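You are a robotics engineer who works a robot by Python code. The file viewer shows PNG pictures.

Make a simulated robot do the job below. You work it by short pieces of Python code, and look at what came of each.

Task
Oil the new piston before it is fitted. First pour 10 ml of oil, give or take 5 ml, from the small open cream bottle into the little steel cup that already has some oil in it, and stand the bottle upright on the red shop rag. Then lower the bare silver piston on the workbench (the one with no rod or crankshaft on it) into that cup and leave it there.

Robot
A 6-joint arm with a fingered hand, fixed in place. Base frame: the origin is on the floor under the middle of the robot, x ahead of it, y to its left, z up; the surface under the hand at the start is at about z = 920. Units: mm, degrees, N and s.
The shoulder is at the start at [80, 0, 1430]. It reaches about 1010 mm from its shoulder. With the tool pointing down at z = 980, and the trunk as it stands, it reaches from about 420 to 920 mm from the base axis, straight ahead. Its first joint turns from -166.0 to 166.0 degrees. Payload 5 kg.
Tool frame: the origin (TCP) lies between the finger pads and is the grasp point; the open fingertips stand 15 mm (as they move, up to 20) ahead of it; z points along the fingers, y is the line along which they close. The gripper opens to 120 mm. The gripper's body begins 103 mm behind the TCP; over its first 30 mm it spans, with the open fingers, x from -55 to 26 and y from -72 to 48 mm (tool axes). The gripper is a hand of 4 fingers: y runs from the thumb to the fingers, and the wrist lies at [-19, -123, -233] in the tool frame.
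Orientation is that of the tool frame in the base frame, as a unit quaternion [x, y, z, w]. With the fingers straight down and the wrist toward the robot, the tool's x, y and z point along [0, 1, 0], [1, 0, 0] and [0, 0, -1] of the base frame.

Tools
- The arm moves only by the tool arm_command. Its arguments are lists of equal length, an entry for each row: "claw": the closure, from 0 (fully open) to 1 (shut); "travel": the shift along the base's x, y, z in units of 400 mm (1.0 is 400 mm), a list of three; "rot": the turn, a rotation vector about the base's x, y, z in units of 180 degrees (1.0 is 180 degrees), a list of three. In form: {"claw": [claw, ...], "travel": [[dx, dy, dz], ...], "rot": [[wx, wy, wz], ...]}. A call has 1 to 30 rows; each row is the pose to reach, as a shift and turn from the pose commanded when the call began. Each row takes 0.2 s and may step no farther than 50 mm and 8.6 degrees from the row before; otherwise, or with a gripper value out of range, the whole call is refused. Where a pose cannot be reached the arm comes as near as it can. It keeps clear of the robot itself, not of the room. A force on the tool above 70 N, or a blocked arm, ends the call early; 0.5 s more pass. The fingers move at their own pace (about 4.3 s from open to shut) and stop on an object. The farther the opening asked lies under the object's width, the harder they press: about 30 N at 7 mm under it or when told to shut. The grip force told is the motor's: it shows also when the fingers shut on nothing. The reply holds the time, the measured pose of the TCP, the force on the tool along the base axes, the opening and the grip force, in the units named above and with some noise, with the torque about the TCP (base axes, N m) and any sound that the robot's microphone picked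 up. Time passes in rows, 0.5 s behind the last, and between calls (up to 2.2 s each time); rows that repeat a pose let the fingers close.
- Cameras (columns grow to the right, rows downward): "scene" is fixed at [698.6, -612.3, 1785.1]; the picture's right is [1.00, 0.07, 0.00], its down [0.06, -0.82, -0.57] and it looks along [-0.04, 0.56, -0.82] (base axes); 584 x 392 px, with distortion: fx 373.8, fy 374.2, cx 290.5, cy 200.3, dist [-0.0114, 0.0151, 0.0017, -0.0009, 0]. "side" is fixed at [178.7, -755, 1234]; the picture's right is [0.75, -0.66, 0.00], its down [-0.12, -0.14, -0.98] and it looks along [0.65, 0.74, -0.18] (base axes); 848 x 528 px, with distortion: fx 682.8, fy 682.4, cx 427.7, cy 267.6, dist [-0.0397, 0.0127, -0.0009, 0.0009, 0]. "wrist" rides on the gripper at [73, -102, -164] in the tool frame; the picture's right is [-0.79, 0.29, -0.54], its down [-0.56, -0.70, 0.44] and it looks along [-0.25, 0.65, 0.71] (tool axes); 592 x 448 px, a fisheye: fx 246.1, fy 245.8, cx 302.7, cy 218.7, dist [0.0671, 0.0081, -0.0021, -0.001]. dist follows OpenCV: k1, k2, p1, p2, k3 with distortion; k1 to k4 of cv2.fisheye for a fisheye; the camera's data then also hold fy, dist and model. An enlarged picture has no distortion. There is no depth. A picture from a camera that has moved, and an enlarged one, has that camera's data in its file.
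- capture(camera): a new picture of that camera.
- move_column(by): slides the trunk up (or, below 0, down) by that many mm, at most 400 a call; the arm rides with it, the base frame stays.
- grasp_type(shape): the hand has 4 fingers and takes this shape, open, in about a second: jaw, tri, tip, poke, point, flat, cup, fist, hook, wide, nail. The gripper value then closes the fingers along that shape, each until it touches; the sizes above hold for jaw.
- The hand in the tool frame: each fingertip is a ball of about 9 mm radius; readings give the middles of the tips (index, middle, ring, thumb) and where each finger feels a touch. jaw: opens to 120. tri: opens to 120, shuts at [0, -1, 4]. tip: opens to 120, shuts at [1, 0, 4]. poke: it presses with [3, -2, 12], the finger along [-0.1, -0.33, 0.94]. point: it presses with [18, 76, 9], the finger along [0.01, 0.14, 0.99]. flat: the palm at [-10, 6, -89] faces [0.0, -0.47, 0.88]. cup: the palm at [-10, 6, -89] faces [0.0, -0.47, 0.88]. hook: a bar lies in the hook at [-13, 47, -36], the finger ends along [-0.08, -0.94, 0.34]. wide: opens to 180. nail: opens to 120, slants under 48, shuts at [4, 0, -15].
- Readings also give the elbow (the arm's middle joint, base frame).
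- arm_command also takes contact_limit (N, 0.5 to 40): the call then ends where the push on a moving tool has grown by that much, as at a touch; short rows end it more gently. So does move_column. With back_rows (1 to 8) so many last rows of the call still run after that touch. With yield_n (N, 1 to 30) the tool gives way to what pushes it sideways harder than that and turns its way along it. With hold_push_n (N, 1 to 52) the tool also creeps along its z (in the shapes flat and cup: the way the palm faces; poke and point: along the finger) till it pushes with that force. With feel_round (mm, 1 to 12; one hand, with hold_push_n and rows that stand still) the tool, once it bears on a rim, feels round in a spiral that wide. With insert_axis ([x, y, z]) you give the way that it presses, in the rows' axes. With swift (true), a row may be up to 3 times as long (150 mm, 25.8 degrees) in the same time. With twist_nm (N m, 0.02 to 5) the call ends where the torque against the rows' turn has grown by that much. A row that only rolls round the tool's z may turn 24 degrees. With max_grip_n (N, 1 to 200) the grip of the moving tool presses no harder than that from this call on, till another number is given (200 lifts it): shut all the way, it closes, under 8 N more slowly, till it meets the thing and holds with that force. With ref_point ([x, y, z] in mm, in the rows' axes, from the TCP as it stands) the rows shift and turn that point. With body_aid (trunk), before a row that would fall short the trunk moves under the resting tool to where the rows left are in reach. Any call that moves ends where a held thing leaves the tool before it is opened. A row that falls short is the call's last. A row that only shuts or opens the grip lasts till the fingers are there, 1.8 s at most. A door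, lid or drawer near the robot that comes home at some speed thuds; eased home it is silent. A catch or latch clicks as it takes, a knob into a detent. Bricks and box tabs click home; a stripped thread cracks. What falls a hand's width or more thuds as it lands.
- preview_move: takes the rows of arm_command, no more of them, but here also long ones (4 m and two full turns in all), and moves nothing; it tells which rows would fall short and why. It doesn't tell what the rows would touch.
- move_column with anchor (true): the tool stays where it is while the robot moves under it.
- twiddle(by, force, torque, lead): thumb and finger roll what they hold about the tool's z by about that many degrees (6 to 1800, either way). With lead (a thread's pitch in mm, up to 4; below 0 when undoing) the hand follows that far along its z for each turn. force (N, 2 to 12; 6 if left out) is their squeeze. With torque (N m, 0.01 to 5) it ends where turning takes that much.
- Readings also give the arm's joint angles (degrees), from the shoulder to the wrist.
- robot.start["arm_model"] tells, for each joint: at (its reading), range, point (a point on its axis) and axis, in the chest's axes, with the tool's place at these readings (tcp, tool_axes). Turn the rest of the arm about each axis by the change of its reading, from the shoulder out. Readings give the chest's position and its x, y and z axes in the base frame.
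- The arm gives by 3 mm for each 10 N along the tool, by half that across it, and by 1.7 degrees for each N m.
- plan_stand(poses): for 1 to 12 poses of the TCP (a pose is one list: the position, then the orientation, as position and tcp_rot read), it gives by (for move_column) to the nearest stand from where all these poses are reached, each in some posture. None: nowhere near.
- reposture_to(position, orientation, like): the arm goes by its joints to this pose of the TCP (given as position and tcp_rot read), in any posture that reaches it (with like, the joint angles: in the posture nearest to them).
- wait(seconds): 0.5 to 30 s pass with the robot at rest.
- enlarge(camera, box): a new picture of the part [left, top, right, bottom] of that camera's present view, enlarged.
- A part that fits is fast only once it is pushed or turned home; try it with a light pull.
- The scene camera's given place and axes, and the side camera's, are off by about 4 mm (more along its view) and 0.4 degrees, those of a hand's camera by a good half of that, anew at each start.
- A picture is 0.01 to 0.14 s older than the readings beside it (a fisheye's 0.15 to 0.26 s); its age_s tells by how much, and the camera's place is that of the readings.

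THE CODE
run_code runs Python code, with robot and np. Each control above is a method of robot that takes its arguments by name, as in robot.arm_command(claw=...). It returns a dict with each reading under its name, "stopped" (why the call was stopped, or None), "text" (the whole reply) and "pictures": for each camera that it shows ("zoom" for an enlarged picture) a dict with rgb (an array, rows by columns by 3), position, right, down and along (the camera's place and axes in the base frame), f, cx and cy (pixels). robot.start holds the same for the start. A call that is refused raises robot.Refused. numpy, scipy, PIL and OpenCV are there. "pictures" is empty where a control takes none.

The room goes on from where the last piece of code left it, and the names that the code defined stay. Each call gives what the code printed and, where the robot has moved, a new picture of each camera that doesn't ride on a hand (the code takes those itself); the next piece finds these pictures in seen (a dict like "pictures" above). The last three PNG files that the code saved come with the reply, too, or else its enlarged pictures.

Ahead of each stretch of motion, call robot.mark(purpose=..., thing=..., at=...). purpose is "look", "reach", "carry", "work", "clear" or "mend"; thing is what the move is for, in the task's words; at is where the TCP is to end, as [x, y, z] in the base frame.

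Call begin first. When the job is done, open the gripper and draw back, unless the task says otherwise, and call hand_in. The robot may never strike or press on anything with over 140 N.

Request:
begin()

```text
The code runs in /workdir/runs/start0.
time: 0.0
position: [678.3, 226.0, 1212.7]
tcp_rot: [0.707, 0.707, 0.0, 0.0]
contact_force: [0.0, 1.1, 0.1]
ft_torque: [0.02, 0.01, 0.01]
opening: 119.6
grasp_force: 0.1
shape: jaw
fingertips: [[8.8, 67.8, 4.2], [-13.4, 68.6, 4.8], [-36.1, 69.3, -0.5], [0.2, -68.8, 1.6]]
joint angles: [-23.5, 45.1, 0.0, 105.1, -15.3, -114.8, 12.6]
elbow: [371.5, 125.6, 1169.1]
trunk travel left (down, up): [-709.0, 131.0]
chest position: [1.1, 1.1, 1429.5]
chest axes: [[1.0, -0.0002, -0.0001], [0.0002, 1.0, -0.0001], [0.0001, 0.0001, 1.0]]
at 0 s; pictures: scene, side
```

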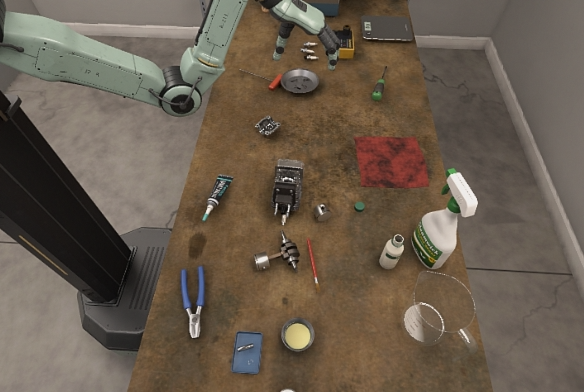

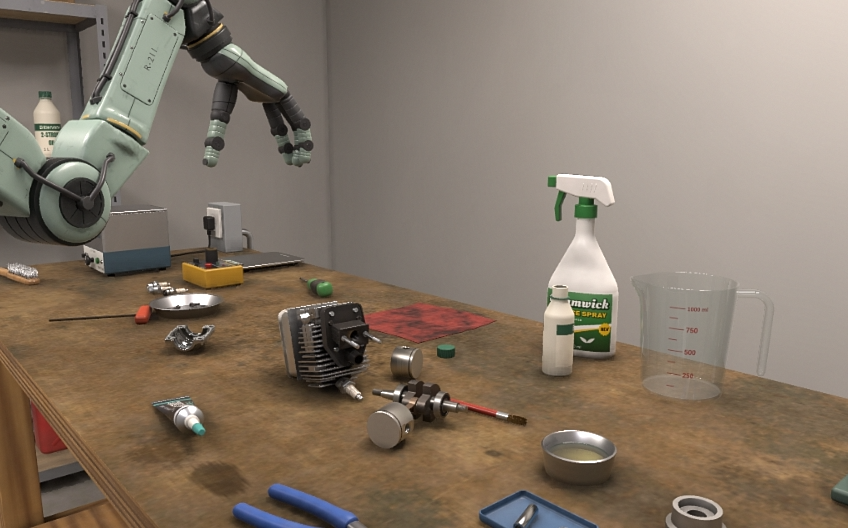

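```python
import json
from PIL import Image
s=robot.start
for k,v in s.items():
    if k not in('pictures',): print(k,':',v)
for c,p in s['pictures'].items():
    print(c,{k:v for k,v in p.items() if k!='rgb'})
def save(p,name):
    Image.fromarray(np.asarray(p['rgb']).astype(np.uint8)).save(name)
Z={}
def zoom(cam,box,name):
    r=robot.enlarge(camera=cam,box=box)
    p=r['pictures']['zoom']; Z[name]=p; save(p,name+'.png')
    print(name,p['rgb'].shape,{k:v for k,v in p.items() if k!='rgb'})
    return p
zoom('side',[500,270,640,390],'side_bottle')
zoom('side',[520,410,640,500],'side_cup')
zoom('side',[360,330,470,400],'side_piston')
```

```text
stopped : None
text : time: 0.0
position: [678.3, 226.0, 1212.7]
tcp_rot: [0.707, 0.707, 0.0, 0.0]
contact_force: [0.0, 1.1, 0.1]
ft_torque: [0.02, 0.01, 0.01]
opening: 119.6
grasp_force: 0.1
shape: jaw
fingertips: [[8.8, 67.8, 4.2], [-13.4, 68.6, 4.8], [-36.1, 69.3, -0.5], [0.2, -68.8, 1.6]]
joint angles: [-23.5, 45.1, 0.0, 105.1, -15.3, -114.8, 12.6]
elbow: [371.5, 125.6, 1169.1]
trunk travel left (down, up): [-709.0, 131.0]
chest position: [1.1, 1.1, 1429.5]
chest axes: [[1.0, -0.0002, -0.0001], [0.0002, 1.0, -0.0001], [0.0001, 0.0001, 1.0]]
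time : 0.0
position : [678.3, 226.0, 1212.7]
tcp_rot : [0.707, 0.707, 0.0, 0.0]
contact_force : [0.0, 1.1, 0.1]
ft_torque : [0.02, 0.01, 0.01]
opening : 119.6
grasp_force : 0.1
shape : jaw
fingertips : [[8.8, 67.8, 4.2], [-13.4, 68.6, 4.8], [-36.1, 69.3, -0.5], [0.2, -68.8, 1.6]]
joint angles : [-23.5, 45.1, 0.0, 105.1, -15.3, -114.8, 12.6]
elbow : [371.5, 125.6, 1169.1]
trunk travel left (down, up) : [-709.0, 131.0]
chest position : [1.1, 1.1, 1429.5]
chest axes : [[1.0, -0.0002, -0.0001], [0.0002, 1.0, -0.0001], [0.0001, 0.0001, 1.0]]
arm_model : {'at': [-23.45, 45.07, 0.0, 105.14, -15.27, -114.77, 12.64], 'range': [[-164.0, 164.0], [-66.0, 124.0], [0.0, 0.0], [2.0, 147.0], [-164.0, 164.0], [-115.0, 115.0], [-172.0, 172.0]], 'point': [[79.8, -0.1, 105.1], [79.9, -0.1, 0.1], [159.2, 34.3, -86.2], [369.4, 125.5, -260.0], [449.8, 160.4, -184.8], [555.1, 206.0, 15.8], [597.2, 206.1, -40.1]], 'axis': [[0.0001, 0.0001, -1.0], [0.398, -0.9174, 0.0], [0.0, 0.0, 0.0], [0.398, -0.9174, 0.0], [0.4557, 0.1976, 0.8679], [0.1742, -0.976, 0.1308], [0.6017, 0.0004, -0.7987]], 'slides': [False, False, False, False, False, False, False], 'tcp': [678.0, 225.6, -217.2], 'tool_axes': [[0.0006, 1.0, 0.001], [1.0, -0.0006, -0.0001], [-0.0001, 0.001, -1.0]]}
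scene {'position': array([ 698.6, -612.3, 1785.1]), 'right': array([0.9976, 0.0689, 0.    ]), 'down': array([ 0.0568, -0.8224, -0.566 ]), 'along': array([-0.039 ,  0.5647, -0.8244]), 'f': 373.8, 'cx': 290.5, 'cy': 200.3, 'fy': 374.2, 'dist': array([-0.0114,  0.0151,  0.0017, -0.0009,  0.    ]), 'model': 'radial', 'age_s': 0.12}
wrist {'position': array([ 577.4,  297.4, 1376.4]), 'right': array([ 0.2865, -0.791 ,  0.5406]), 'down': array([-0.702 , -0.5574, -0.4434]), 'along': array([ 0.652 , -0.2525, -0.715 ]), 'f': 246.1, 'cx': 302.7, 'cy': 218.7, 'fy': 245.8, 'dist': array([ 0.0671,  0.0081, -0.0021, -0.001 ]), 'model': 'fisheye', 'age_s': 0.226}
side {'position': array([ 178.7, -755. , 1234. ]), 'right': array([ 0.754 , -0.6569,  0.    ]), 'down': array([-0.12  , -0.1377, -0.9832]), 'along': array([ 0.6458,  0.7413, -0.1826]), 'f': 682.8, 'cx': 427.7, 'cy': 267.6, 'fy': 682.4, 'dist': array([-0.0397,  0.0127, -0.0009,  0.0009,  0.    ]), 'model': 'radial', 'age_s': 0.1}
side_bottle (527, 848, 3) {'position': array([ 178.7, -755. , 1234. ]), 'right': array([ 0.754 , -0.6569,  0.    ]), 'down': array([-0.12  , -0.1377, -0.9832]), 'along': array([ 0.6458,  0.7413, -0.1826]), 'f': 2980.2, 'cx': -199.3, 'cy': -10.7, 'age_s': 0.1}
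side_cup (527, 848, 3) {'position': array([ 178.7, -755. , 1234. ]), 'right': array([ 0.754 , -0.6569,  0.    ]), 'down': array([-0.12  , -0.1377, -0.9832]), 'along': array([ 0.6458,  0.7413, -0.1826]), 'f': 3924.7, 'cx': -456.5, 'cy': -821.3, 'age_s': 0.1}
side_piston (527, 848, 3) {'position': array([ 178.7, -755. , 1234. ]), 'right': array([ 0.754 , -0.6569,  0.    ]), 'down': array([-0.12  , -0.1377, -0.9832]), 'along': array([ 0.6458,  0.7413, -0.1826]), 'f': 5110.0, 'cx': 519.5, 'cy': -467.4, 'age_s': 0.1}
at 0 s; pictures: side_bottle.png, side_cup.png, side_piston.png
```

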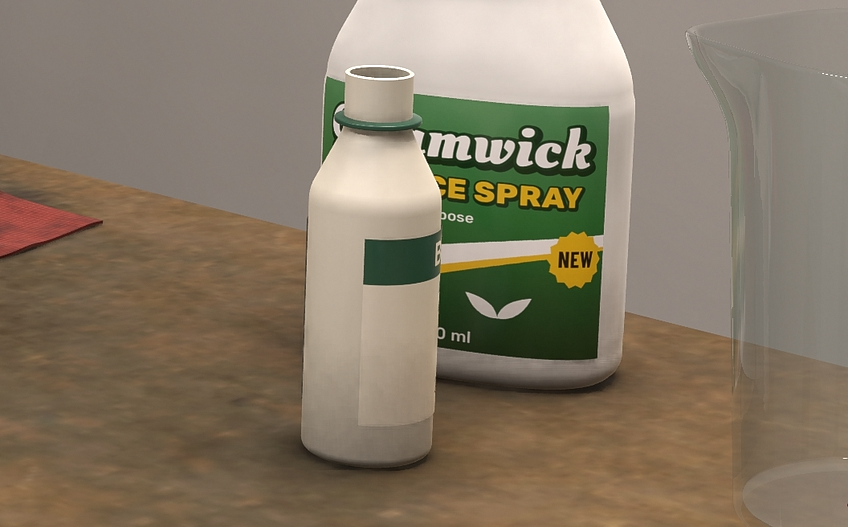

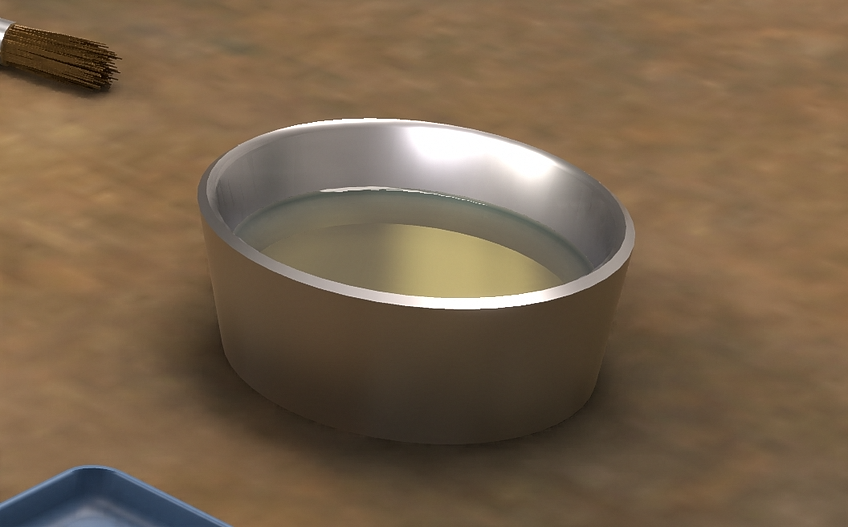

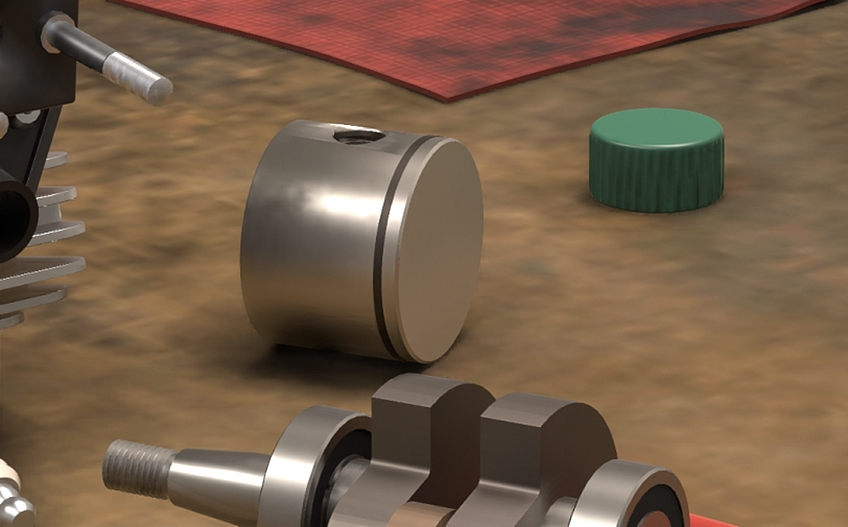

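```python
zoom('scene',[345,215,445,282],'scene_bottle')
zoom('scene',[253,305,343,365],'scene_cup')
zoom('scene',[277,182,367,242],'scene_piston')
```

```text
scene_bottle (391, 584, 3) {'position': array([ 698.6, -612.3, 1785.1]), 'right': array([0.9976, 0.0689, 0.    ]), 'down': array([ 0.0568, -0.8224, -0.566 ]), 'along': array([-0.039 ,  0.5647, -0.8244]), 'f': 2176.0, 'cx': -317.6, 'cy': -84.3, 'age_s': 0.12}
scene_cup (391, 584, 3) {'position': array([ 698.6, -612.3, 1785.1]), 'right': array([0.9976, 0.0689, 0.    ]), 'down': array([ 0.0568, -0.8224, -0.566 ]), 'along': array([-0.039 ,  0.5647, -0.8244]), 'f': 2424.0, 'cx': 243.0, 'cy': -676.6, 'age_s': 0.12}
scene_piston (391, 584, 3) {'position': array([ 698.6, -612.3, 1785.1]), 'right': array([0.9976, 0.0689, 0.    ]), 'down': array([ 0.0568, -0.8224, -0.566 ]), 'along': array([-0.039 ,  0.5647, -0.8244]), 'f': 2424.0, 'cx': 87.4, 'cy': 120.0, 'age_s': 0.12}
at 0 s; pictures: scene_bottle.png, scene_cup.png, scene_piston.png
```

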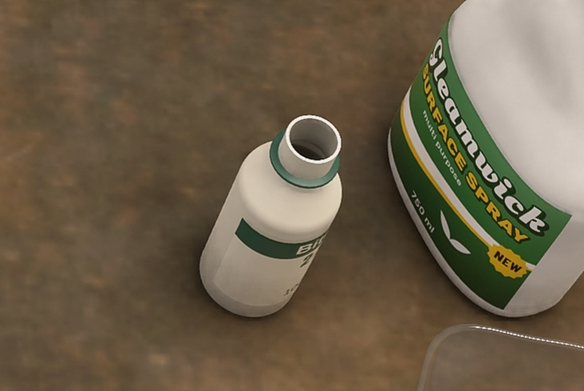

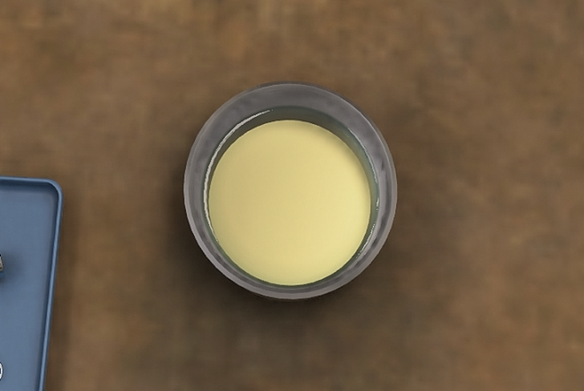

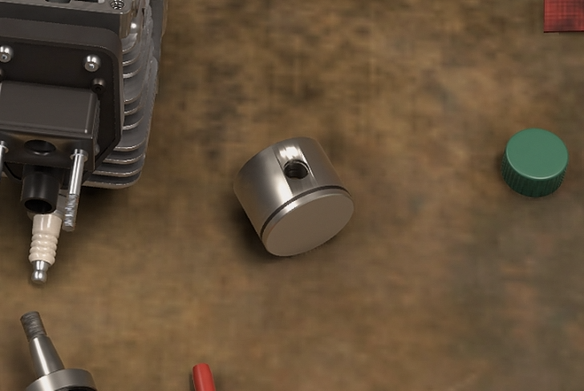

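```python
zoom('scene',[220,120,500,392],'scene_wide')
zoom('side',[330,160,790,520],'side_wide')
save(robot.start['pictures']['wrist'],'w0.png')
```

```text
scene_wide (391, 584, 3) {'position': array([ 698.6, -612.3, 1785.1]), 'right': array([0.9976, 0.0689, 0.    ]), 'down': array([ 0.0568, -0.8224, -0.566 ]), 'along': array([-0.039 ,  0.5647, -0.8244]), 'f': 537.6, 'cx': 191.3, 'cy': 116.1, 'age_s': 0.12}
side_wide (527, 848, 3) {'position': array([ 178.7, -755. , 1234. ]), 'right': array([ 0.754 , -0.6569,  0.    ]), 'down': array([-0.12  , -0.1377, -0.9832]), 'along': array([ 0.6458,  0.7413, -0.1826]), 'f': 985.2, 'cx': 230.0, 'cy': 156.6, 'age_s': 0.1}
at 0 s; pictures: scene_wide.png, side_wide.png, w0.png
```

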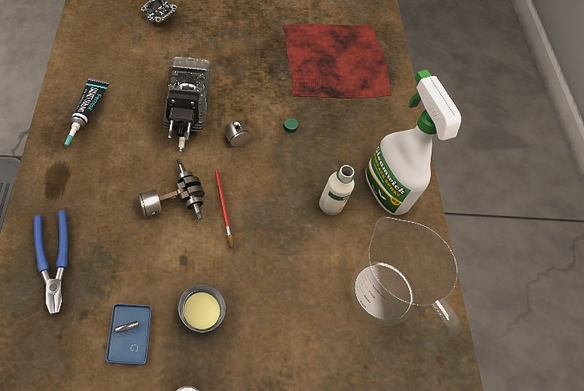

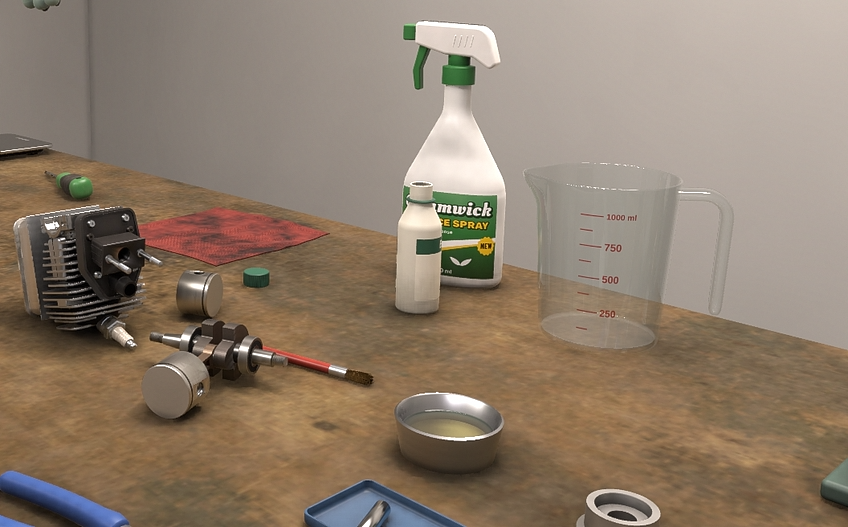

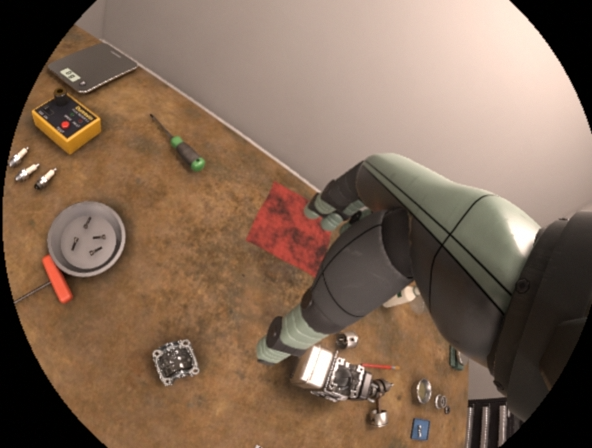

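```python
import cv2
from scipy.spatial.transform import Rotation as R
from scipy.optimize import least_squares
np.set_printoptions(precision=2,suppress=True,linewidth=160)
def ray(p,uv):
    u,v=uv
    fx=p['f']; fy=p.get('fy',fx)
    x=(u-p['cx'])/fx; y=(v-p['cy'])/fy
    if 'dist' in p and p['dist'] is not None:
        K=np.array([[fx,0,p['cx']],[0,fy,p['cy']],[0,0,1.]])
        pts=np.array([[[u,v]]],float)
        if p.get('model')=='fisheye': x,y=cv2.fisheye.undistortPoints(pts,K,np.array(p['dist'],float))[0,0]
        else: x,y=cv2.undistortPoints(pts,K,np.array(p['dist'],float))[0,0]
    d=np.array(p['right'])*x+np.array(p['down'])*y+np.array(p['along'])
    return np.array(p['position'],float),d/np.linalg.norm(d)
def proj(p,P):
    P=np.atleast_2d(np.array(P,float))-np.array(p['position'])
    M=np.array([p['right'],p['down'],p['along']])
    C=P@np.linalg.inv(M)
    fx=p['f']; fy=p.get('fy',fx)
    K=np.array([[fx,0,p['cx']],[0,fy,p['cy']],[0,0,1.]])
    if 'dist' in p and p['dist'] is not None:
        if p.get('model')=='fisheye':
            r=np.hypot(C[:,0],C[:,1]); th=np.arctan2(r,C[:,2]); k=p['dist']
            td=th*(1+k[0]*th**2+k[1]*th**4+k[2]*th**6+k[3]*th**8)
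            return np.c_[fx*td*C[:,0]/r+p['cx'],fy*td*C[:,1]/r+p['cy']]
        return cv2.projectPoints(C,np.zeros(3),np.zeros(3),K,np.array(p['dist'],float))[0][:,0]
    return np.c_[fx*C[:,0]/C[:,2]+p['cx'],fy*C[:,1]/C[:,2]+p['cy']]
def tri(*obs):
    A=np.zeros((3,3));b=np.zeros(3);rs=[]
    for p,uv in obs:
        o,d=ray(p,uv);M=np.eye(3)-np.outer(d,d);A+=M;b+=M@o;rs.append((o,M))
    X=np.linalg.solve(A,b)
    return X,[round(float(np.linalg.norm(M@(X-o))),1) for o,M in rs]
def onz(p,uv,z):
    o,d=ray(p,uv);return o+d*(z-o[2])/d[2]
print('bottle mouth',tri((Z['side_bottle'],(379.5,72.5)),(Z['scene_bottle'],(313.5,139.5))))
print('cup rim',tri((Z['side_cup'],(416,212)),(Z['scene_cup'],(290.5,191))))
print('cap top',tri((Z['side_piston'],(656,127)),(Z['scene_piston'],(536,153))))
print('piston crown',tri((Z['side_piston'],(441,251)),(Z['scene_piston'],(310,225))))
print('piston hole',tri((Z['side_piston'],(359,135)),(Z['scene_piston'],(295.5,167))))
print('rag corner',tri((Z['side_piston'],(447,100)),(Z['scene_piston'],(544,31))))
print('rag corner2',tri((Z['side_wide'],(329,234)),(Z['scene_wide'],(391,95.5))))
print('stud',tri((Z['side_piston'],(161,92)),(Z['scene_piston'],(68,226))))
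print('brush tip',tri((Z['side_wide'],(372,380)),(Z['scene_wide'],(231.5,248))))
for uv in [(283,24),(376,25),(391,95.5),(292,96)]: print(onz(Z['scene_wide'],uv,921))
print('spray nozzle',tri((Z['side_wide'],(405,32)),(Z['scene_wide'],(421,74))))
print('spray tail',tri((Z['side_wide'],(497,66)),(Z['scene_wide'],(448,138))))
print('jug spout',tri((Z['side_wide'],(525,171)),(Z['scene_wide'],(379,219))))
print('jug base',tri((Z['side_wide'],(597,331)),(Z['scene_wide'],(383,293))))
```

```text
bottle mouth (array([ 914.89, -187.53, 1037.77]), [1.4, 1.4])
cup rim (array([ 698.11, -386.64,  940.84]), [2.5, 2.5])
cap top (array([848.83, -28.69, 928.68]), [0.8, 0.8])
piston crown (array([753.1 , -75.41, 935.41]), [1.1, 1.1])
piston hole (array([745.56, -60.82, 955.6 ]), [0.8, 0.8])
rag corner (array([857.05,  46.16, 915.59]), [0.8, 0.8])
rag corner2 (array([1055.94,   63.  ,  913.86]), [0.4, 0.4])
stud (array([ 656.57, -119.8 ,  994.67]), [0.9, 0.9])
brush tip (array([ 742.27, -280.16,  919.76]), [1.6, 1.6])
[842.85 239.81 921.  ]
[1047.47  250.9   921.  ]
[1053.19   57.06  921.  ]
[855.38  42.15 921.  ]
spray nozzle (array([ 998.17,  -94.69, 1173.55]), [1.3, 1.3])
spray tail (array([1031.86, -184.55, 1142.65]), [0.1, 0.1])
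jug spout (array([ 947.29, -276.3 , 1059.87]), [0.6, 0.6])
jug base (array([ 986.29, -336.21,  915.93]), [2.2, 2.2])
at 0 s; pictures: none, as the robot has not moved
```

```python
p=zoom('scene',[372,228,428,272],'scene_mouth')
im=np.asarray(p['rgb']).astype(float)
Image.fromarray(np.clip(255*(im/255)**0.55,0,255).astype(np.uint8)).resize((1168,782),Image.BICUBIC).save('m.png')
zoom('side',[150,10,380,180],'side_hand')
zoom('scene',[240,0,370,90],'scene_hand')
Image.open('m.png').save('m2.png')
```

```text
scene_mouth (391, 584, 3) {'position': array([ 698.6, -612.3, 1785.1]), 'right': array([1.  , 0.07, 0.  ]), 'down': array([ 0.06, -0.82, -0.57]), 'along': array([-0.04,  0.56, -0.82]), 'f': 3329.4, 'cx': -685.3, 'cy': -246.4, 'age_s': 0.12}
side_hand (527, 848, 3) {'position': array([ 178.7, -755. , 1234. ]), 'right': array([ 0.75, -0.66,  0.  ]), 'down': array([-0.12, -0.14, -0.98]), 'along': array([ 0.65,  0.74, -0.18]), 'f': 2082.1, 'cx': 925.2, 'cy': 794.2, 'age_s': 0.1}
scene_hand (391, 584, 3) {'position': array([ 698.6, -612.3, 1785.1]), 'right': array([1.  , 0.07, 0.  ]), 'down': array([ 0.06, -0.82, -0.57]), 'along': array([-0.04,  0.56, -0.82]), 'f': 1613.1, 'cx': 228.5, 'cy': 867.9, 'age_s': 0.12}
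at 0 s; pictures: side_hand.png, scene_hand.png, m2.png
```

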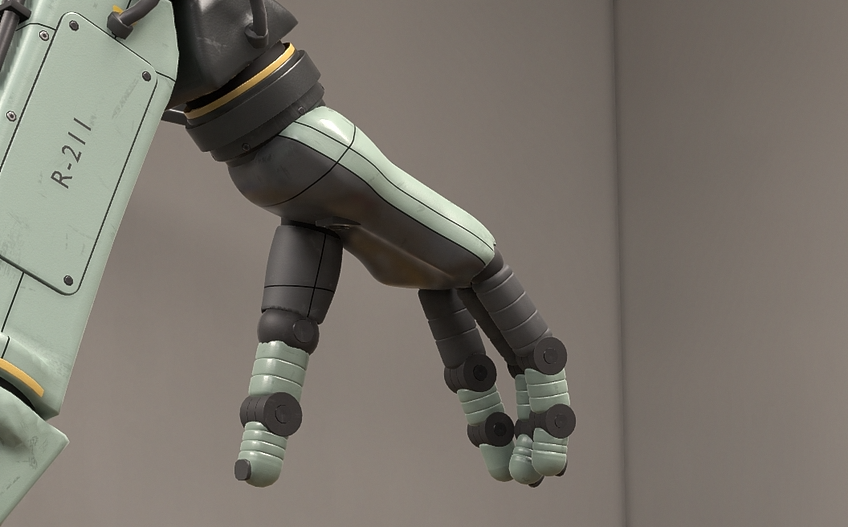

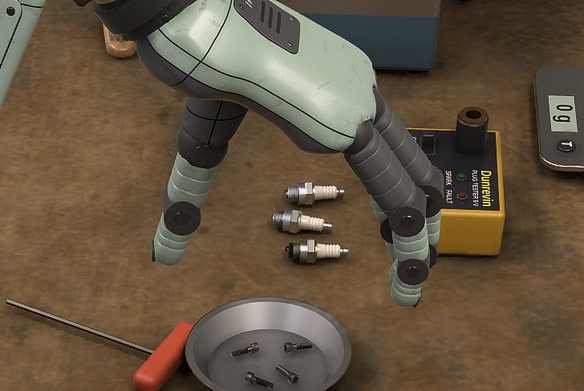

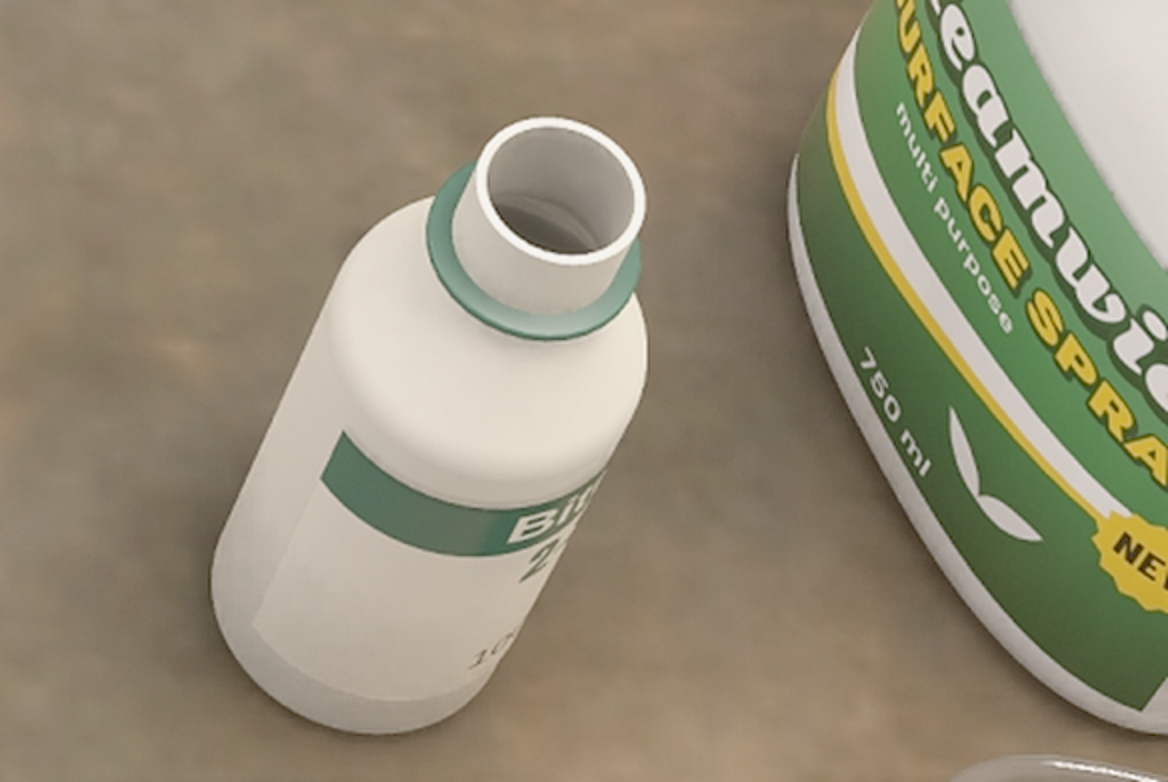

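```python
np.set_printoptions(precision=3,suppress=True,linewidth=160)
def zoom(cam,box,name,verbose=False,sv=True):
    r=robot.enlarge(camera=cam,box=[float(b) for b in box])
    p=r['pictures']['zoom']; Z[name]=p
    if sv: save(p,name+'.png')
    if verbose: print(name,p['rgb'].shape,{k:v for k,v in p.items() if k!='rgb'}, r.get('time'))
    return p
zoom('wrist',[320,320,470,445],'w_a',True)
zoom('wrist',[130,100,340,280],'w_b',True)
zoom('wrist',[0,80,160,310],'w_c',True)
```

```text
w_a (592, 592, 3) {'position': array([ 577.4,  297.4, 1376.4]), 'right': array([ 0.286, -0.791,  0.541]), 'down': array([-0.702, -0.557, -0.443]), 'along': array([ 0.652, -0.253, -0.715]), 'f': 592.2, 'cx': -39.0, 'cy': -256.2, 'age_s': 0.226} None
w_b (592, 592, 3) {'position': array([ 577.4,  297.4, 1376.4]), 'right': array([ 0.286, -0.791,  0.541]), 'down': array([-0.702, -0.557, -0.443]), 'along': array([ 0.652, -0.253, -0.715]), 'f': 572.4, 'cx': 498.7, 'cy': 383.7, 'age_s': 0.226} None
w_c (592, 592, 3) {'position': array([ 577.4,  297.4, 1376.4]), 'right': array([ 0.286, -0.791,  0.541]), 'down': array([-0.702, -0.557, -0.443]), 'along': array([ 0.652, -0.253, -0.715]), 'f': 138.0, 'cx': 295.8, 'cy': 295.8, 'age_s': 0.226} None
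at 0 s; pictures: w_a.png, w_b.png, w_c.png
```

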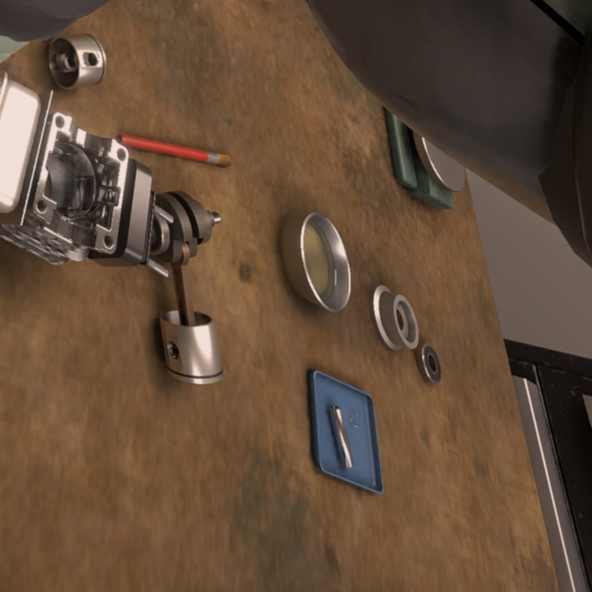

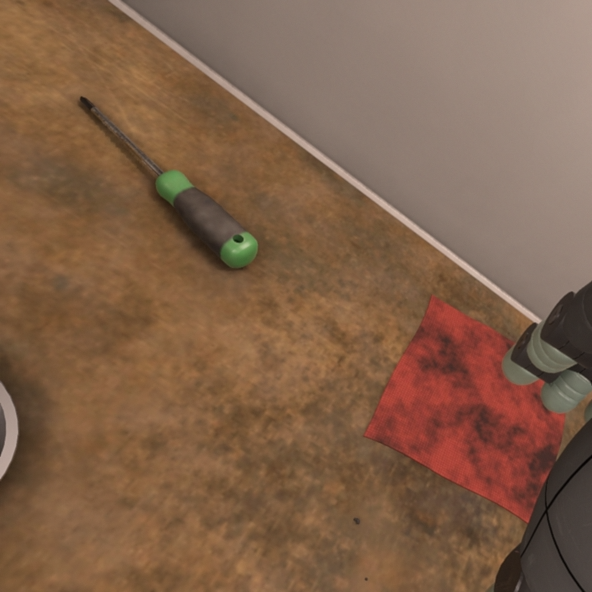

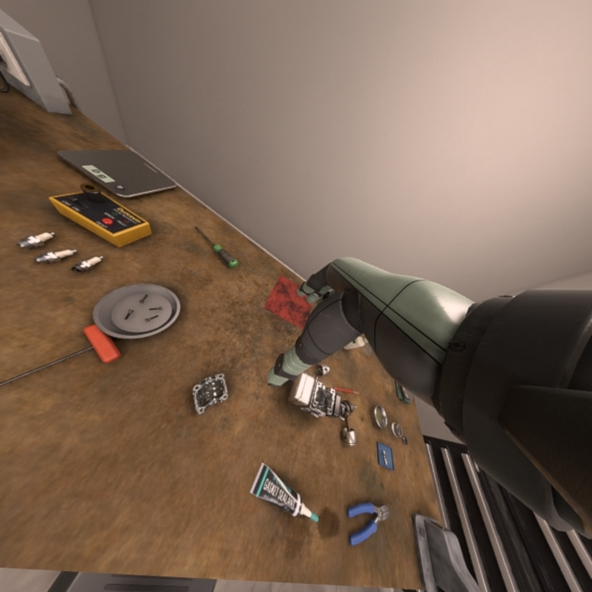

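```python
zoom('scene',[330,55,450,195],'scene_rag')
zoom('side',[290,260,510,350],'side_rag')
zoom('wrist',[318,322,410,400],'w_d')
```

```text
at 0 s; pictures: scene_rag.png, side_rag.png, w_d.png
```

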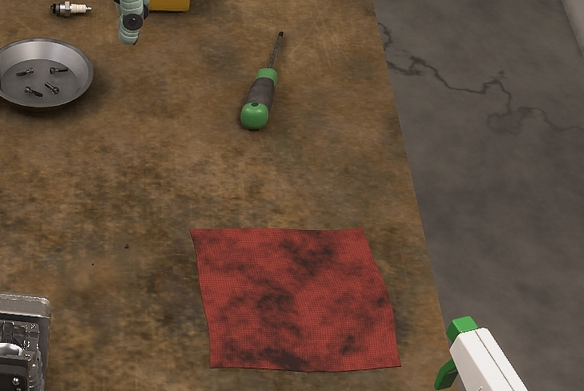

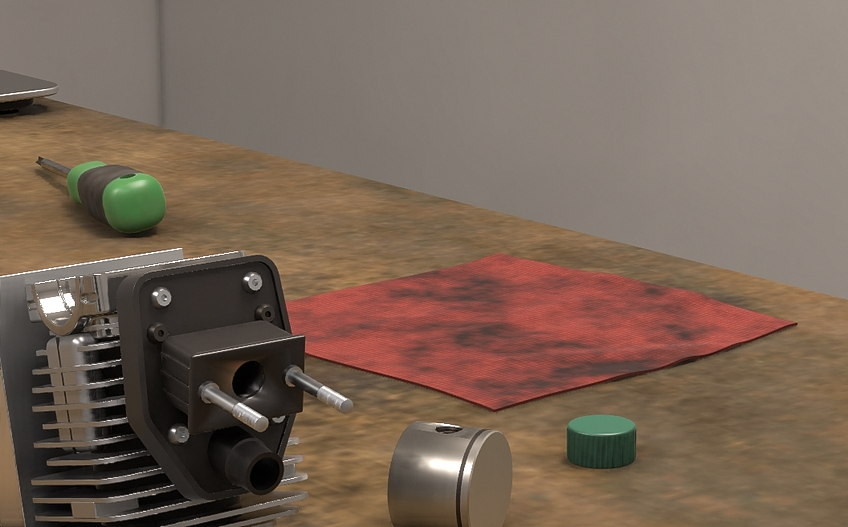

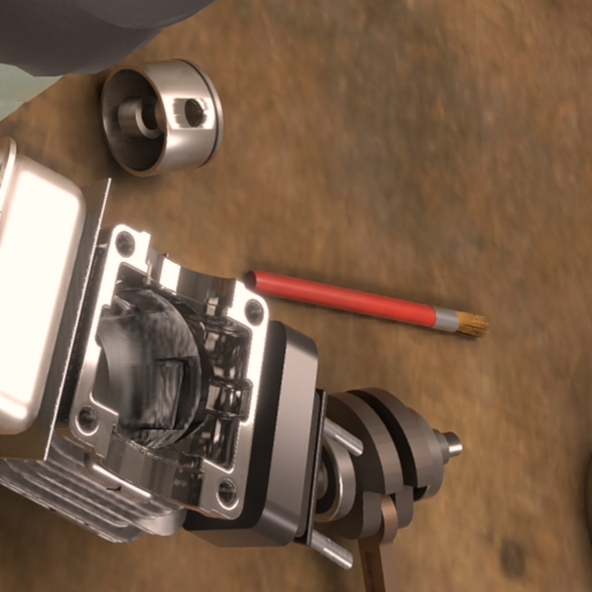

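```python
zoom('scene',[180,165,330,290],'scene_near')
zoom('side',[140,340,460,460],'side_near')
zoom('wrist',[395,365,460,440],'w_e')
```

```text
at 0 s; pictures: scene_near.png, side_near.png, w_e.png
```

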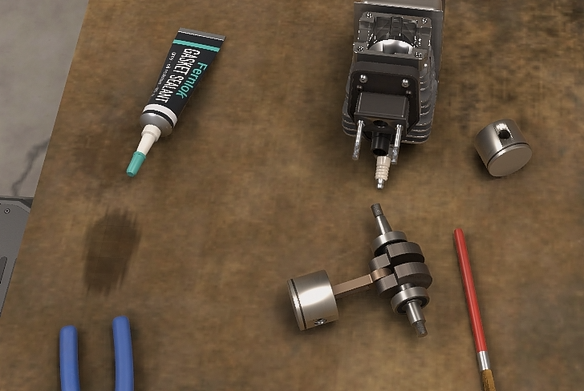

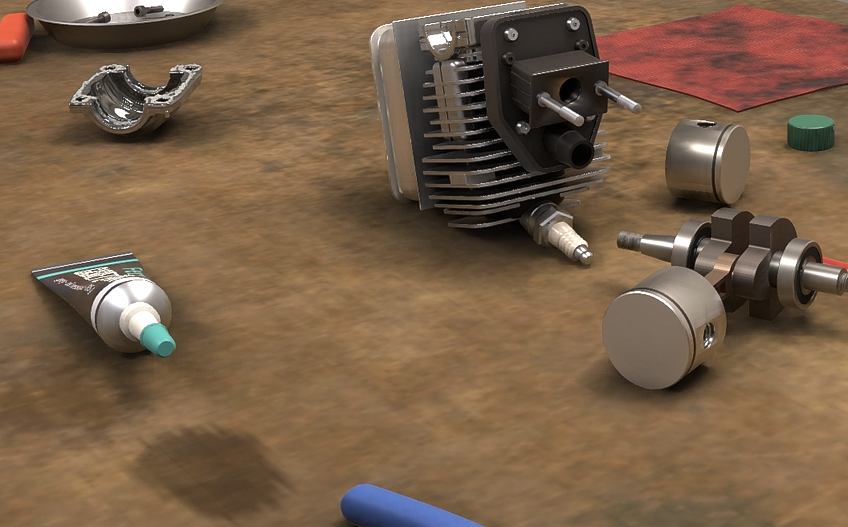

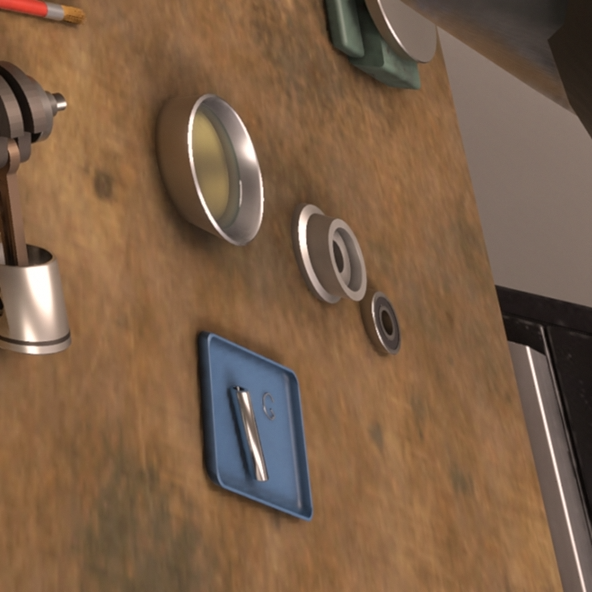

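```python
def camof(n): return 'scene' if n.startswith('scene') else 'side' if n.startswith('side') else 'wrist'
L={
'mouth':[('side_bottle',(379.5,72.5)),('scene_bottle',(313.5,139.5))],
'cup':[('side_cup',(415,208.5)),('scene_cup',(290.5,190)),('w_e',(226.5,168))],
'cap':[('side_piston',(656,127)),('scene_piston',(536,153))],
'crown':[('side_piston',(441,251)),('scene_piston',(310,225))],
'hole':[('side_piston',(359,135)),('scene_piston',(295.5,167)),('w_d',(194,112))],
'rag1':[('side_piston',(447,98)),('scene_piston',(544,30))],
'rag2':[('side_rag',(797,322.5)),('scene_rag',(400.5,366))],
'rag3':[('side_rag',(497,253)),('scene_rag',(362.5,229)),('w_b',(432.5,295.5))],
'rag4':[('scene_rag',(190.5,229)),('w_b',(363.5,435))],
'sdhole':[('side_rag',(128,175)),('scene_rag',(255,104.5)),('w_b',(238,239))],
'sdtip':[('side_rag',(38,159.5)),('scene_rag',(281,32)),('w_b',(81.5,98.5))],
'stud1':[('side_piston',(161,92)),('scene_piston',(68,226)),('w_d',(359,448))],
'stud2':[('side_rag',(261,424)),('scene_near',(355,157.5)),('w_d',(349,562))],
'tube':[('side_near',(166.5,349)),('scene_near',(130,173)),('w_c',(317.5,519.5))],
'plug':[('side_near',(586,259)),('scene_near',(381,186))],
'ferr':[('side_cup',(5,43)),('scene_near',(486,371)),('w_d',(458,321))],
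'spot':[('scene_rag',(127,246)),('w_b',(356.5,521))],
'spot2':[('scene_rag',(92.5,264)),('w_b',(366,579))],
'thumb':[('side_hand',(262,470)),('scene_hand',(169,250))],
'ring':[('side_hand',(547,460)),('scene_hand',(405,292))],
}
tcp0=np.array([678.3,226.0,1212.7]);R0=R.from_quat([0.707,0.707,0,0])
known={'thumb':tcp0+R0.apply([0.2,-68.8,1.6]),'ring':tcp0+R0.apply([-36.1,69.3,-0.5])}
cams=['scene','side','wrist']
def adj(p,c):
    q=dict(p);Rr=R.from_rotvec(np.radians(c[3:]))
    q['position']=np.array(p['position'])+c[:3]
    for k in('right','down','along'): q[k]=Rr.apply(p[k])
    return q
names=list(L)
X0=np.array([tri(*[(Z[n],uv) for n,uv in L[k]])[0] for k in names])
def res(x,verbose=False):
    C={c:x[6*i:6*i+6] for i,c in enumerate(cams)};X=x[18:].reshape(-1,3);r=[]
    for c in cams:
        s=0.6 if c=='wrist' else 1
        r+=list(C[c][:3]/(3.0*s))+list(C[c][3:]/(0.25*s))
    for k,P in zip(names,X):
        rr=[]
        for n,uv in L[k]:
            e=(proj(adj(Z[n],C[camof(n)]),P)[0]-uv)
            sig=np.hypot(0.8,0.5*Z[n]['f']/1000)
            if k in known: sig*=2
            rr+=list(e/sig)
        if k in known: rr+=list((P-known[k])/1.2)
        if verbose: print(k,P.round(1),np.round(rr,1))
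        r+=rr
    zs=[X[names.index(k)][2]-o for k,o in(('spot',0),('spot2',0),('rag1',1.5),('rag2',1.5),('rag3',1.5),('rag4',1.5))]
    r+=list((np.array(zs)-np.mean(zs))/1.0)
    return np.array(r)
sol=least_squares(res,np.r_[np.zeros(18),X0.ravel()],loss='soft_l1')
res(sol.x,True)
CAL={c:sol.x[6*i:6*i+6] for i,c in enumerate(cams)};print(CAL);print(known)
```

```text
mouth [ 914.7 -189.9 1045.4] [ 0.1  0.  -0.1 -0.1]
cup [ 699.3 -385.8  947.3] [-0.   0.8 -0.4 -0.6  1.9 -1. ]
cap [850.3 -30.7 936.1] [-0.3 -0.1  0.2  0.4]
crown [755.2 -76.2 942.1] [-0.1 -0.1  0.1  0.2]
hole [748.2 -61.3 962. ] [-0.3 -0.1  1.   0.2 -0.   0.3]
rag1 [858.7  43.8 923.7] [-0.2 -0.4  0.1  0.3]
rag2 [1055.4   57.2  924.3] [-0.6 -0.1  0.5  0.7]
rag3 [1039.9  252.9  924.5] [ 1.1  0.4 -0.6 -0.6 -0.3  0. ]
rag4 [844.7 240.7 923.8] [-0.4 -0.2  0.3 -0.2]
sdhole [924.4 423.8 954.6] [-0.2  0.3 -0.2 -0.2  0.3 -0.2]
sdtip [975.5 603.4 929.8] [ 0.2 -0.1 -0.2  0.2 -0.1 -0.1]
stud1 [ 659.1 -119.6 1000.5] [-0.4  0.1  0.1  0.2  0.2 -0.1]
stud2 [ 627.9 -117.4 1000.5] [-0.1 -0.  -0.2  0.1  0.  -0.1]
tube [ 436.1 -109.8  944.7] [-0.  -0.1  0.4  0.3 -0.4  0.5]
plug [645.7 -96.3 924.1] [ 0.2  0.1 -0.2 -0.3]
ferr [ 738.9 -258.5  926.5] [ 1.9 -1.2 -0.6  0.  -3.9  0.6]
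spot [772.9 210.  922.8] [-0.1  0.3 -0.1 -0.1]
spot2 [735.4 181.2 922.6] [ 0.5 -0.2 -0.1  0.3]
thumb [ 609.6  225.7 1210.4] [-0.1 -0.1  0.1 -0.7  0.1 -0.4 -0.6]
ring [ 747.6  189.8 1213.3] [ 0.3  0.5 -0.2 -0.5  0.  -0.1  0.1]
{'scene': array([-0.31 ,  2.215, -0.17 ,  0.131,  0.043, -0.295]), 'side': array([ 0.054, -1.195,  3.61 ,  0.053, -0.213, -0.11 ]), 'wrist': array([-0.119,  1.45 ,  0.407,  0.09 ,  0.05 ,  0.122])}
{'thumb': array([ 609.5,  226.2, 1211.1]), 'ring': array([ 747.6,  189.9, 1213.2])}
at 0 s; pictures: none, as the robot has not moved
```

```python
def A(n): return adj(Z[n],CAL[camof(n)])
def circ(c,r,n=(0,0,1),N=120):
    n=np.array(n,float);n/=np.linalg.norm(n)
    a=np.cross(n,[0,0,1.]) if abs(n[2])<0.99 else np.array([1.,0,0]);a=a-n*(a@n);a/=np.linalg.norm(a);b=np.cross(n,a)
    t=np.linspace(0,2*np.pi,N)
    return np.array(c)+r*(np.outer(np.cos(t),a)+np.outer(np.sin(t),b))
def dcurve(uvs,q):
    a=uvs[:-1];b=uvs[1:];q=np.array(q,float)
    t=np.clip(((q-a)*(b-a)).sum(1)/((b-a)**2).sum(1),0,1)
    d=np.linalg.norm(a+(b-a)*t[:,None]-q,axis=1);i=d.argmin()
    e=b[i]-a[i];w=q-a[i]
    return d[i]*np.sign(e[0]*w[1]-e[1]*w[0])
def overlay(p,curves,name,scale=2,crop=None,gamma=1):
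    im=np.asarray(p['rgb']).astype(np.uint8)
    if gamma!=1: im=(255*(im/255.)**gamma).astype(np.uint8)
    im=cv2.resize(im,None,fx=scale,fy=scale,interpolation=cv2.INTER_CUBIC)
    for c in curves:
        for u,v in (proj(p,c)+0.5)*scale-0.5:
            if abs(u)<1e4 and abs(v)<1e4: cv2.circle(im,(int(round(u)),int(round(v))),1,(255,0,255),-1)
    if crop: im=im[crop[1]*scale:crop[3]*scale,crop[0]*scale:crop[2]*scale]
    Image.fromarray(im).save(name)
# bottle profile from the side picture
B=np.array([914.7,-189.9])
def prof(p,uv,c):
    o,d=ray(p,uv);t=((c-o[:2])@d[:2])/(d[:2]@d[:2]);P=o+d*t
    return round(float(np.linalg.norm(P[:2]-c)),1),round(float(P[2]),1)
for uv in [(345,72),(414,73),(350,72),(409,73),(334,120),(423,122),(341,134),(415,138),(313,180),(437,183),(308,200),(441,205),(301,440),(432,447)]:
    print(uv,prof(A('side_bottle'),uv,B))
Cc=np.array([699.3,-385.8])
obs=[('side_cup',u) for u in [(198,192),(635,236),(370,118),(465,309),(250,135),(560,160),(300,287),(580,290)]]+[('scene_cup',u) for u in [(183.5,190),(397.5,190),(290,82),(290,298.5)]]
f=lambda x:[dcurve(proj(A(n),circ(x[:3],x[3])),u)/Z[n]['f']*800 for n,u in obs]
s_=least_squares(f,[699,-386,947,38]);print('rim',s_.x,np.round(s_.fun,2));RIM=s_.x
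for uv in [(198,192),(635,236),(222,345),(597,385)]: print(uv,prof(A('side_cup'),uv,RIM[:2]))
overlay(A('side_cup'),[circ(RIM[:3],RIM[3]),circ([*RIM[:2],921],33.5)],'o1.png',2,[150,80,700,480])
overlay(A('side_bottle'),[circ([*B,1045.4],11),circ([*B,922],19),circ([*B,925],21)],'o2.png',2,[200,30,600,500])
for uv in [(388,140),(400,190),(440,268),(470,300),(520,317),(560,305)]: print('spray base',onz(A('scene_bottle'),uv,928))
```

```text
(345, 72) (10.6, 1045.1)
(414, 73) (10.5, 1045.7)
(350, 72) (9.1, 1045.2)
(409, 73) (9.0, 1045.7)
(334, 120) (13.5, 1029.6)
(423, 122) (13.9, 1030.3)
(341, 134) (11.2, 1025.2)
(415, 138) (11.6, 1025.0)
(313, 180) (19.3, 1010.0)
(437, 183) (18.9, 1011.0)
(308, 200) (20.7, 1003.4)
(441, 205) (20.4, 1004.0)
(301, 440) (20.3, 924.2)
(432, 447) (20.8, 924.7)
rim [ 699.408 -385.207  947.103   36.139] [-0.36  0.25  0.57  0.13  0.77 -0.08  1.01 -0.01 -0.12 -0.04 -0.61 -0.54]
(198, 192) (35.8, 947.3)
(635, 236) (36.3, 947.3)
(222, 345) (30.9, 919.5)
(597, 385) (31.5, 919.8)
spray base [ 982.3   -121.486  928.   ]
spray base [ 984.575 -146.35   928.   ]
spray base [ 997.129 -183.14   928.   ]
spray base [1007.901 -197.396  928.   ]
spray base [1027.966 -203.948  928.   ]
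spray base [1045.808 -197.295  928.   ]
at 0 s; pictures: o1.png, o2.png
```

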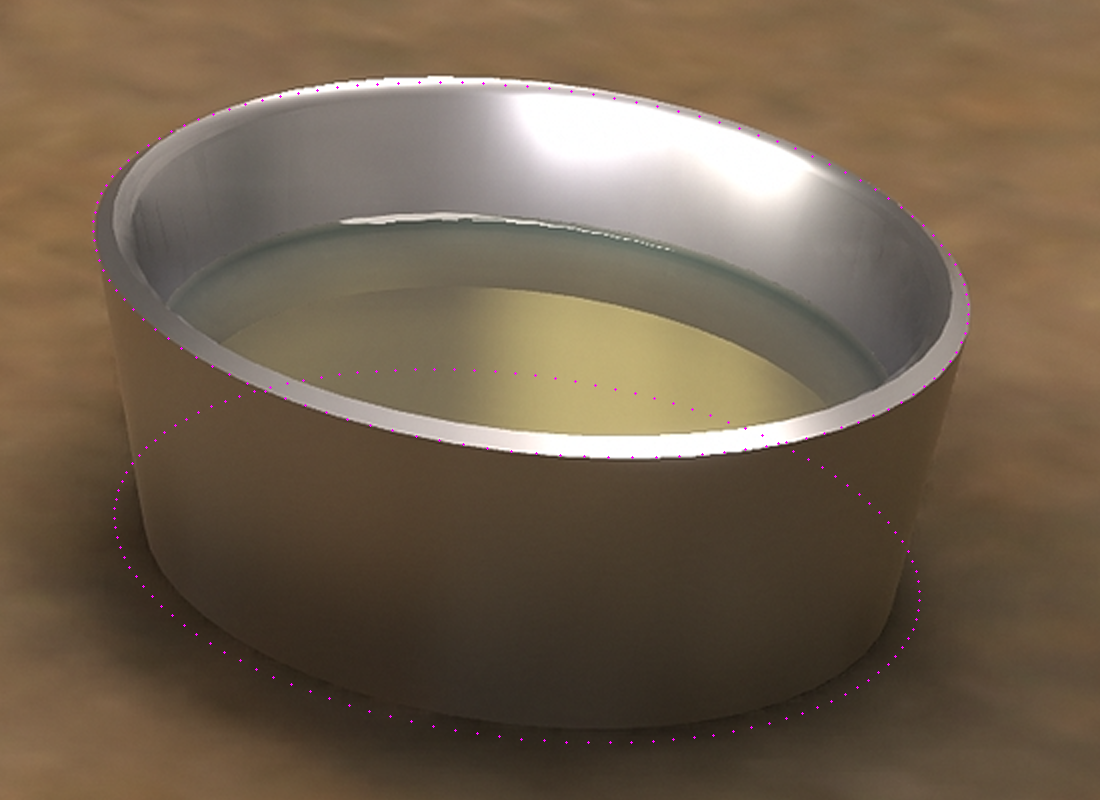

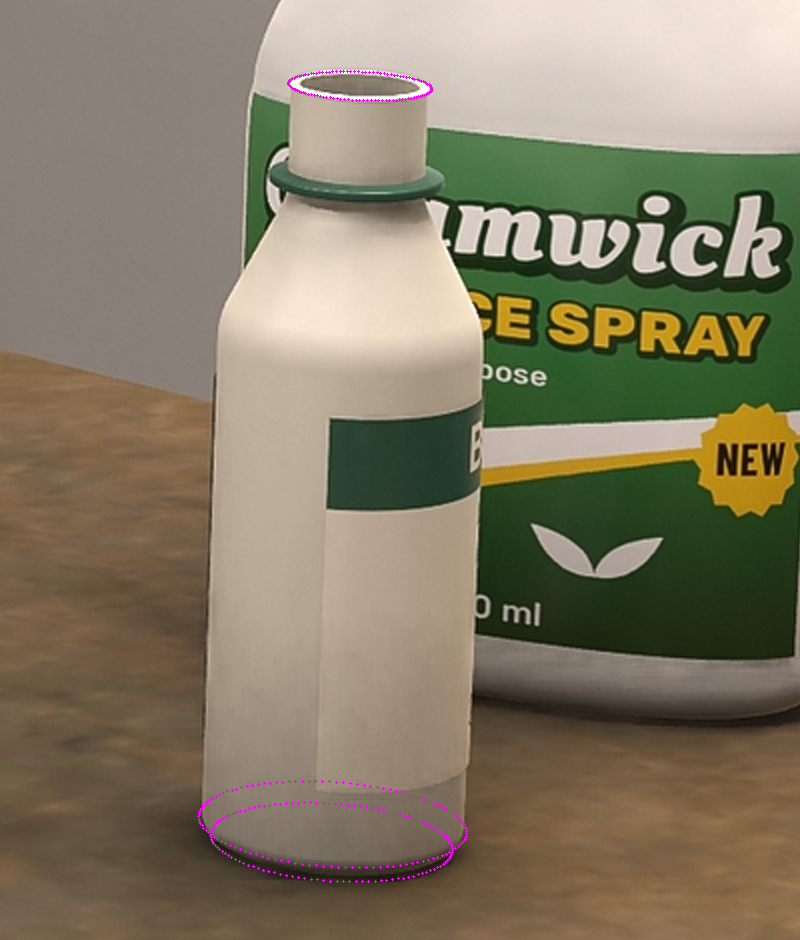

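```python
# piston fit: crown centre, yaw, radius, length
obsC=[('side_piston',u) for u in [(484,215),(455,139),(399,270),(425,361),(470,308),(413,195)]]+[('scene_piston',u) for u in [(353,210),(267,242),(335,195),(285,255),(325,243),(295,207)]]
obsS=[('side_piston',u) for u in [(240,262),(250,200),(275,140),(250,322)]]+[('scene_piston',u) for u in [(234,183),(255,155),(285,140)]]+[('w_d',u) for u in [(100,110),(125,68),(143,176),(113,155),(168,128)]]
def fp(x):
    n=np.array([np.cos(x[3]),np.sin(x[3]),0])
    return [dcurve(proj(A(k),circ(x[:3],x[4]-0.8,n)),u)/Z[k]['f']*900 for k,u in obsC]+[dcurve(proj(A(k),circ(x[:3]-n*x[5],x[4],n)),u)/Z[k]['f']*(900 if k[0]=='s' else 450) for k,u in obsS]
s_=least_squares(fp,[755,-76,942,np.radians(-65),20.5,32]);PF=s_.x;print(PF,np.degrees(PF[3]),np.round(s_.fun,1))
def T(*o): return tri(*[(A(n),u) for n,u in o])
print('engine plate corner',T(('side_rag',(181,249)),('w_d',(110,178))))
for uv in [(165,30),(150,130),(140,185)]: print('engine fin',onz(A('scene_piston'),uv,930))
print('spray nozzle',T(('side_wide',(405,32)),('scene_wide',(421,74))))
print('jug spout',T(('side_wide',(525,171)),('scene_wide',(379,219))))
for uv in [(369,250),(380,285),(457,270),(425,305)]: print('jug rim',onz(A('scene_wide'),uv,1066))
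AM=robot.start['arm_model']
Q0=np.array(AM['at']);PT=np.array(AM['point']);AX=np.array(AM['axis']);RNG=np.array(AM['range'])
TA=np.array(AM['tool_axes']).T;TC=np.array(AM['tcp']);JI=[0,1,3,4,5,6]
def fk(q,chest):
    Rm=np.eye(3);t=np.zeros(3);pts={}
    for j,i in enumerate(JI):
        pts[i]=Rm@PT[i]+t+chest
        Ri=R.from_rotvec(AX[i]/np.linalg.norm(AX[i])*np.radians(q[j]-Q0[i])).as_matrix()
        t=t+Rm@(PT[i]-Ri@PT[i]);Rm=Rm@Ri
    return Rm@TC+t+chest,R.from_matrix(Rm@TA),pts
def ik(p,Rt,q0,chest):
    def f(q):
        a,b,_=fk(q,chest);return np.r_[a-p,300*(b*Rt.inv()).as_rotvec()]
    s=least_squares(f,np.clip(q0,RNG[JI,0]+.01,RNG[JI,1]-.01),bounds=(RNG[JI,0],RNG[JI,1]),xtol=1e-5,ftol=1e-6)
    return s.x,np.linalg.norm(s.fun)
CH=np.array([0.3,0.4,1429.8])
print(fk(Q0[JI],CH)[0])
# how much oil the bottle keeps at each tilt
hs=np.arange(1.75,124.5,0.5);rr=np.interp(hs,[0,85,89,105,124.5],[19.2,19.2,17.8,9.2,9.0])
def keep(th,head=0):
    t=np.radians(th);d=9-((124.5-hs)*np.cos(t)+head)/np.sin(t)
    u=np.clip(d/rr,-1,1);return (rr**2*(np.arccos(u)-u*np.sqrt(1-u*u))).sum()*0.5/1000
print([(t,round(keep(t),1)) for t in range(40,102,4)])
```

```text
[755.285 -76.282 941.758  -1.103  20.326  30.763] -63.19261111037628 [ 0.4  1.1 -0.   0.2  0.3  0.   0.1  0.1  0.2 -0.1  0.4  0.7  0.1 -0.4 -0.3  0.  -0.1 -0.  -0.2 -0.5  1.2  0.4 -0.1  0.7]
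engine plate corner (array([ 691.243,   20.645, 1021.426]), [0.0, 0.0])
engine fin [691.145  28.775 930.   ]
engine fin [687.18 -24.86 930.  ]
engine fin [684.358 -53.129 930.   ]
spray nozzle (array([ 996.884,  -99.013, 1181.199]), [0.7, 0.7])
jug spout (array([ 946.274, -278.618, 1067.575]), [1.0, 1.0])
jug rim [ 926.426 -324.464 1066.   ]
jug rim [ 935.094 -372.453 1066.   ]
jug rim [1042.042 -345.284 1066.   ]
jug rim [ 990.265 -395.099 1066.   ]
[ 678.3  226.  1212.6]
[(40, np.float64(113.6)), (44, np.float64(113.3)), (48, np.float64(113.0)), (52, np.float64(112.5)), (56, np.float64(111.3)), (60, np.float64(109.4)), (64, np.float64(106.6)), (68, np.float64(102.5)), (72, np.float64(96.3)), (76, np.float64(86.3)), (80, np.float64(69.9)), (84, np.float64(50.7)), (88, np.float64(31.5)), (92, np.float64(14.6)), (96, np.float64(3.5)), (100, np.float64(0.6))]
at 0 s; pictures: none, as the robot has not moved
```

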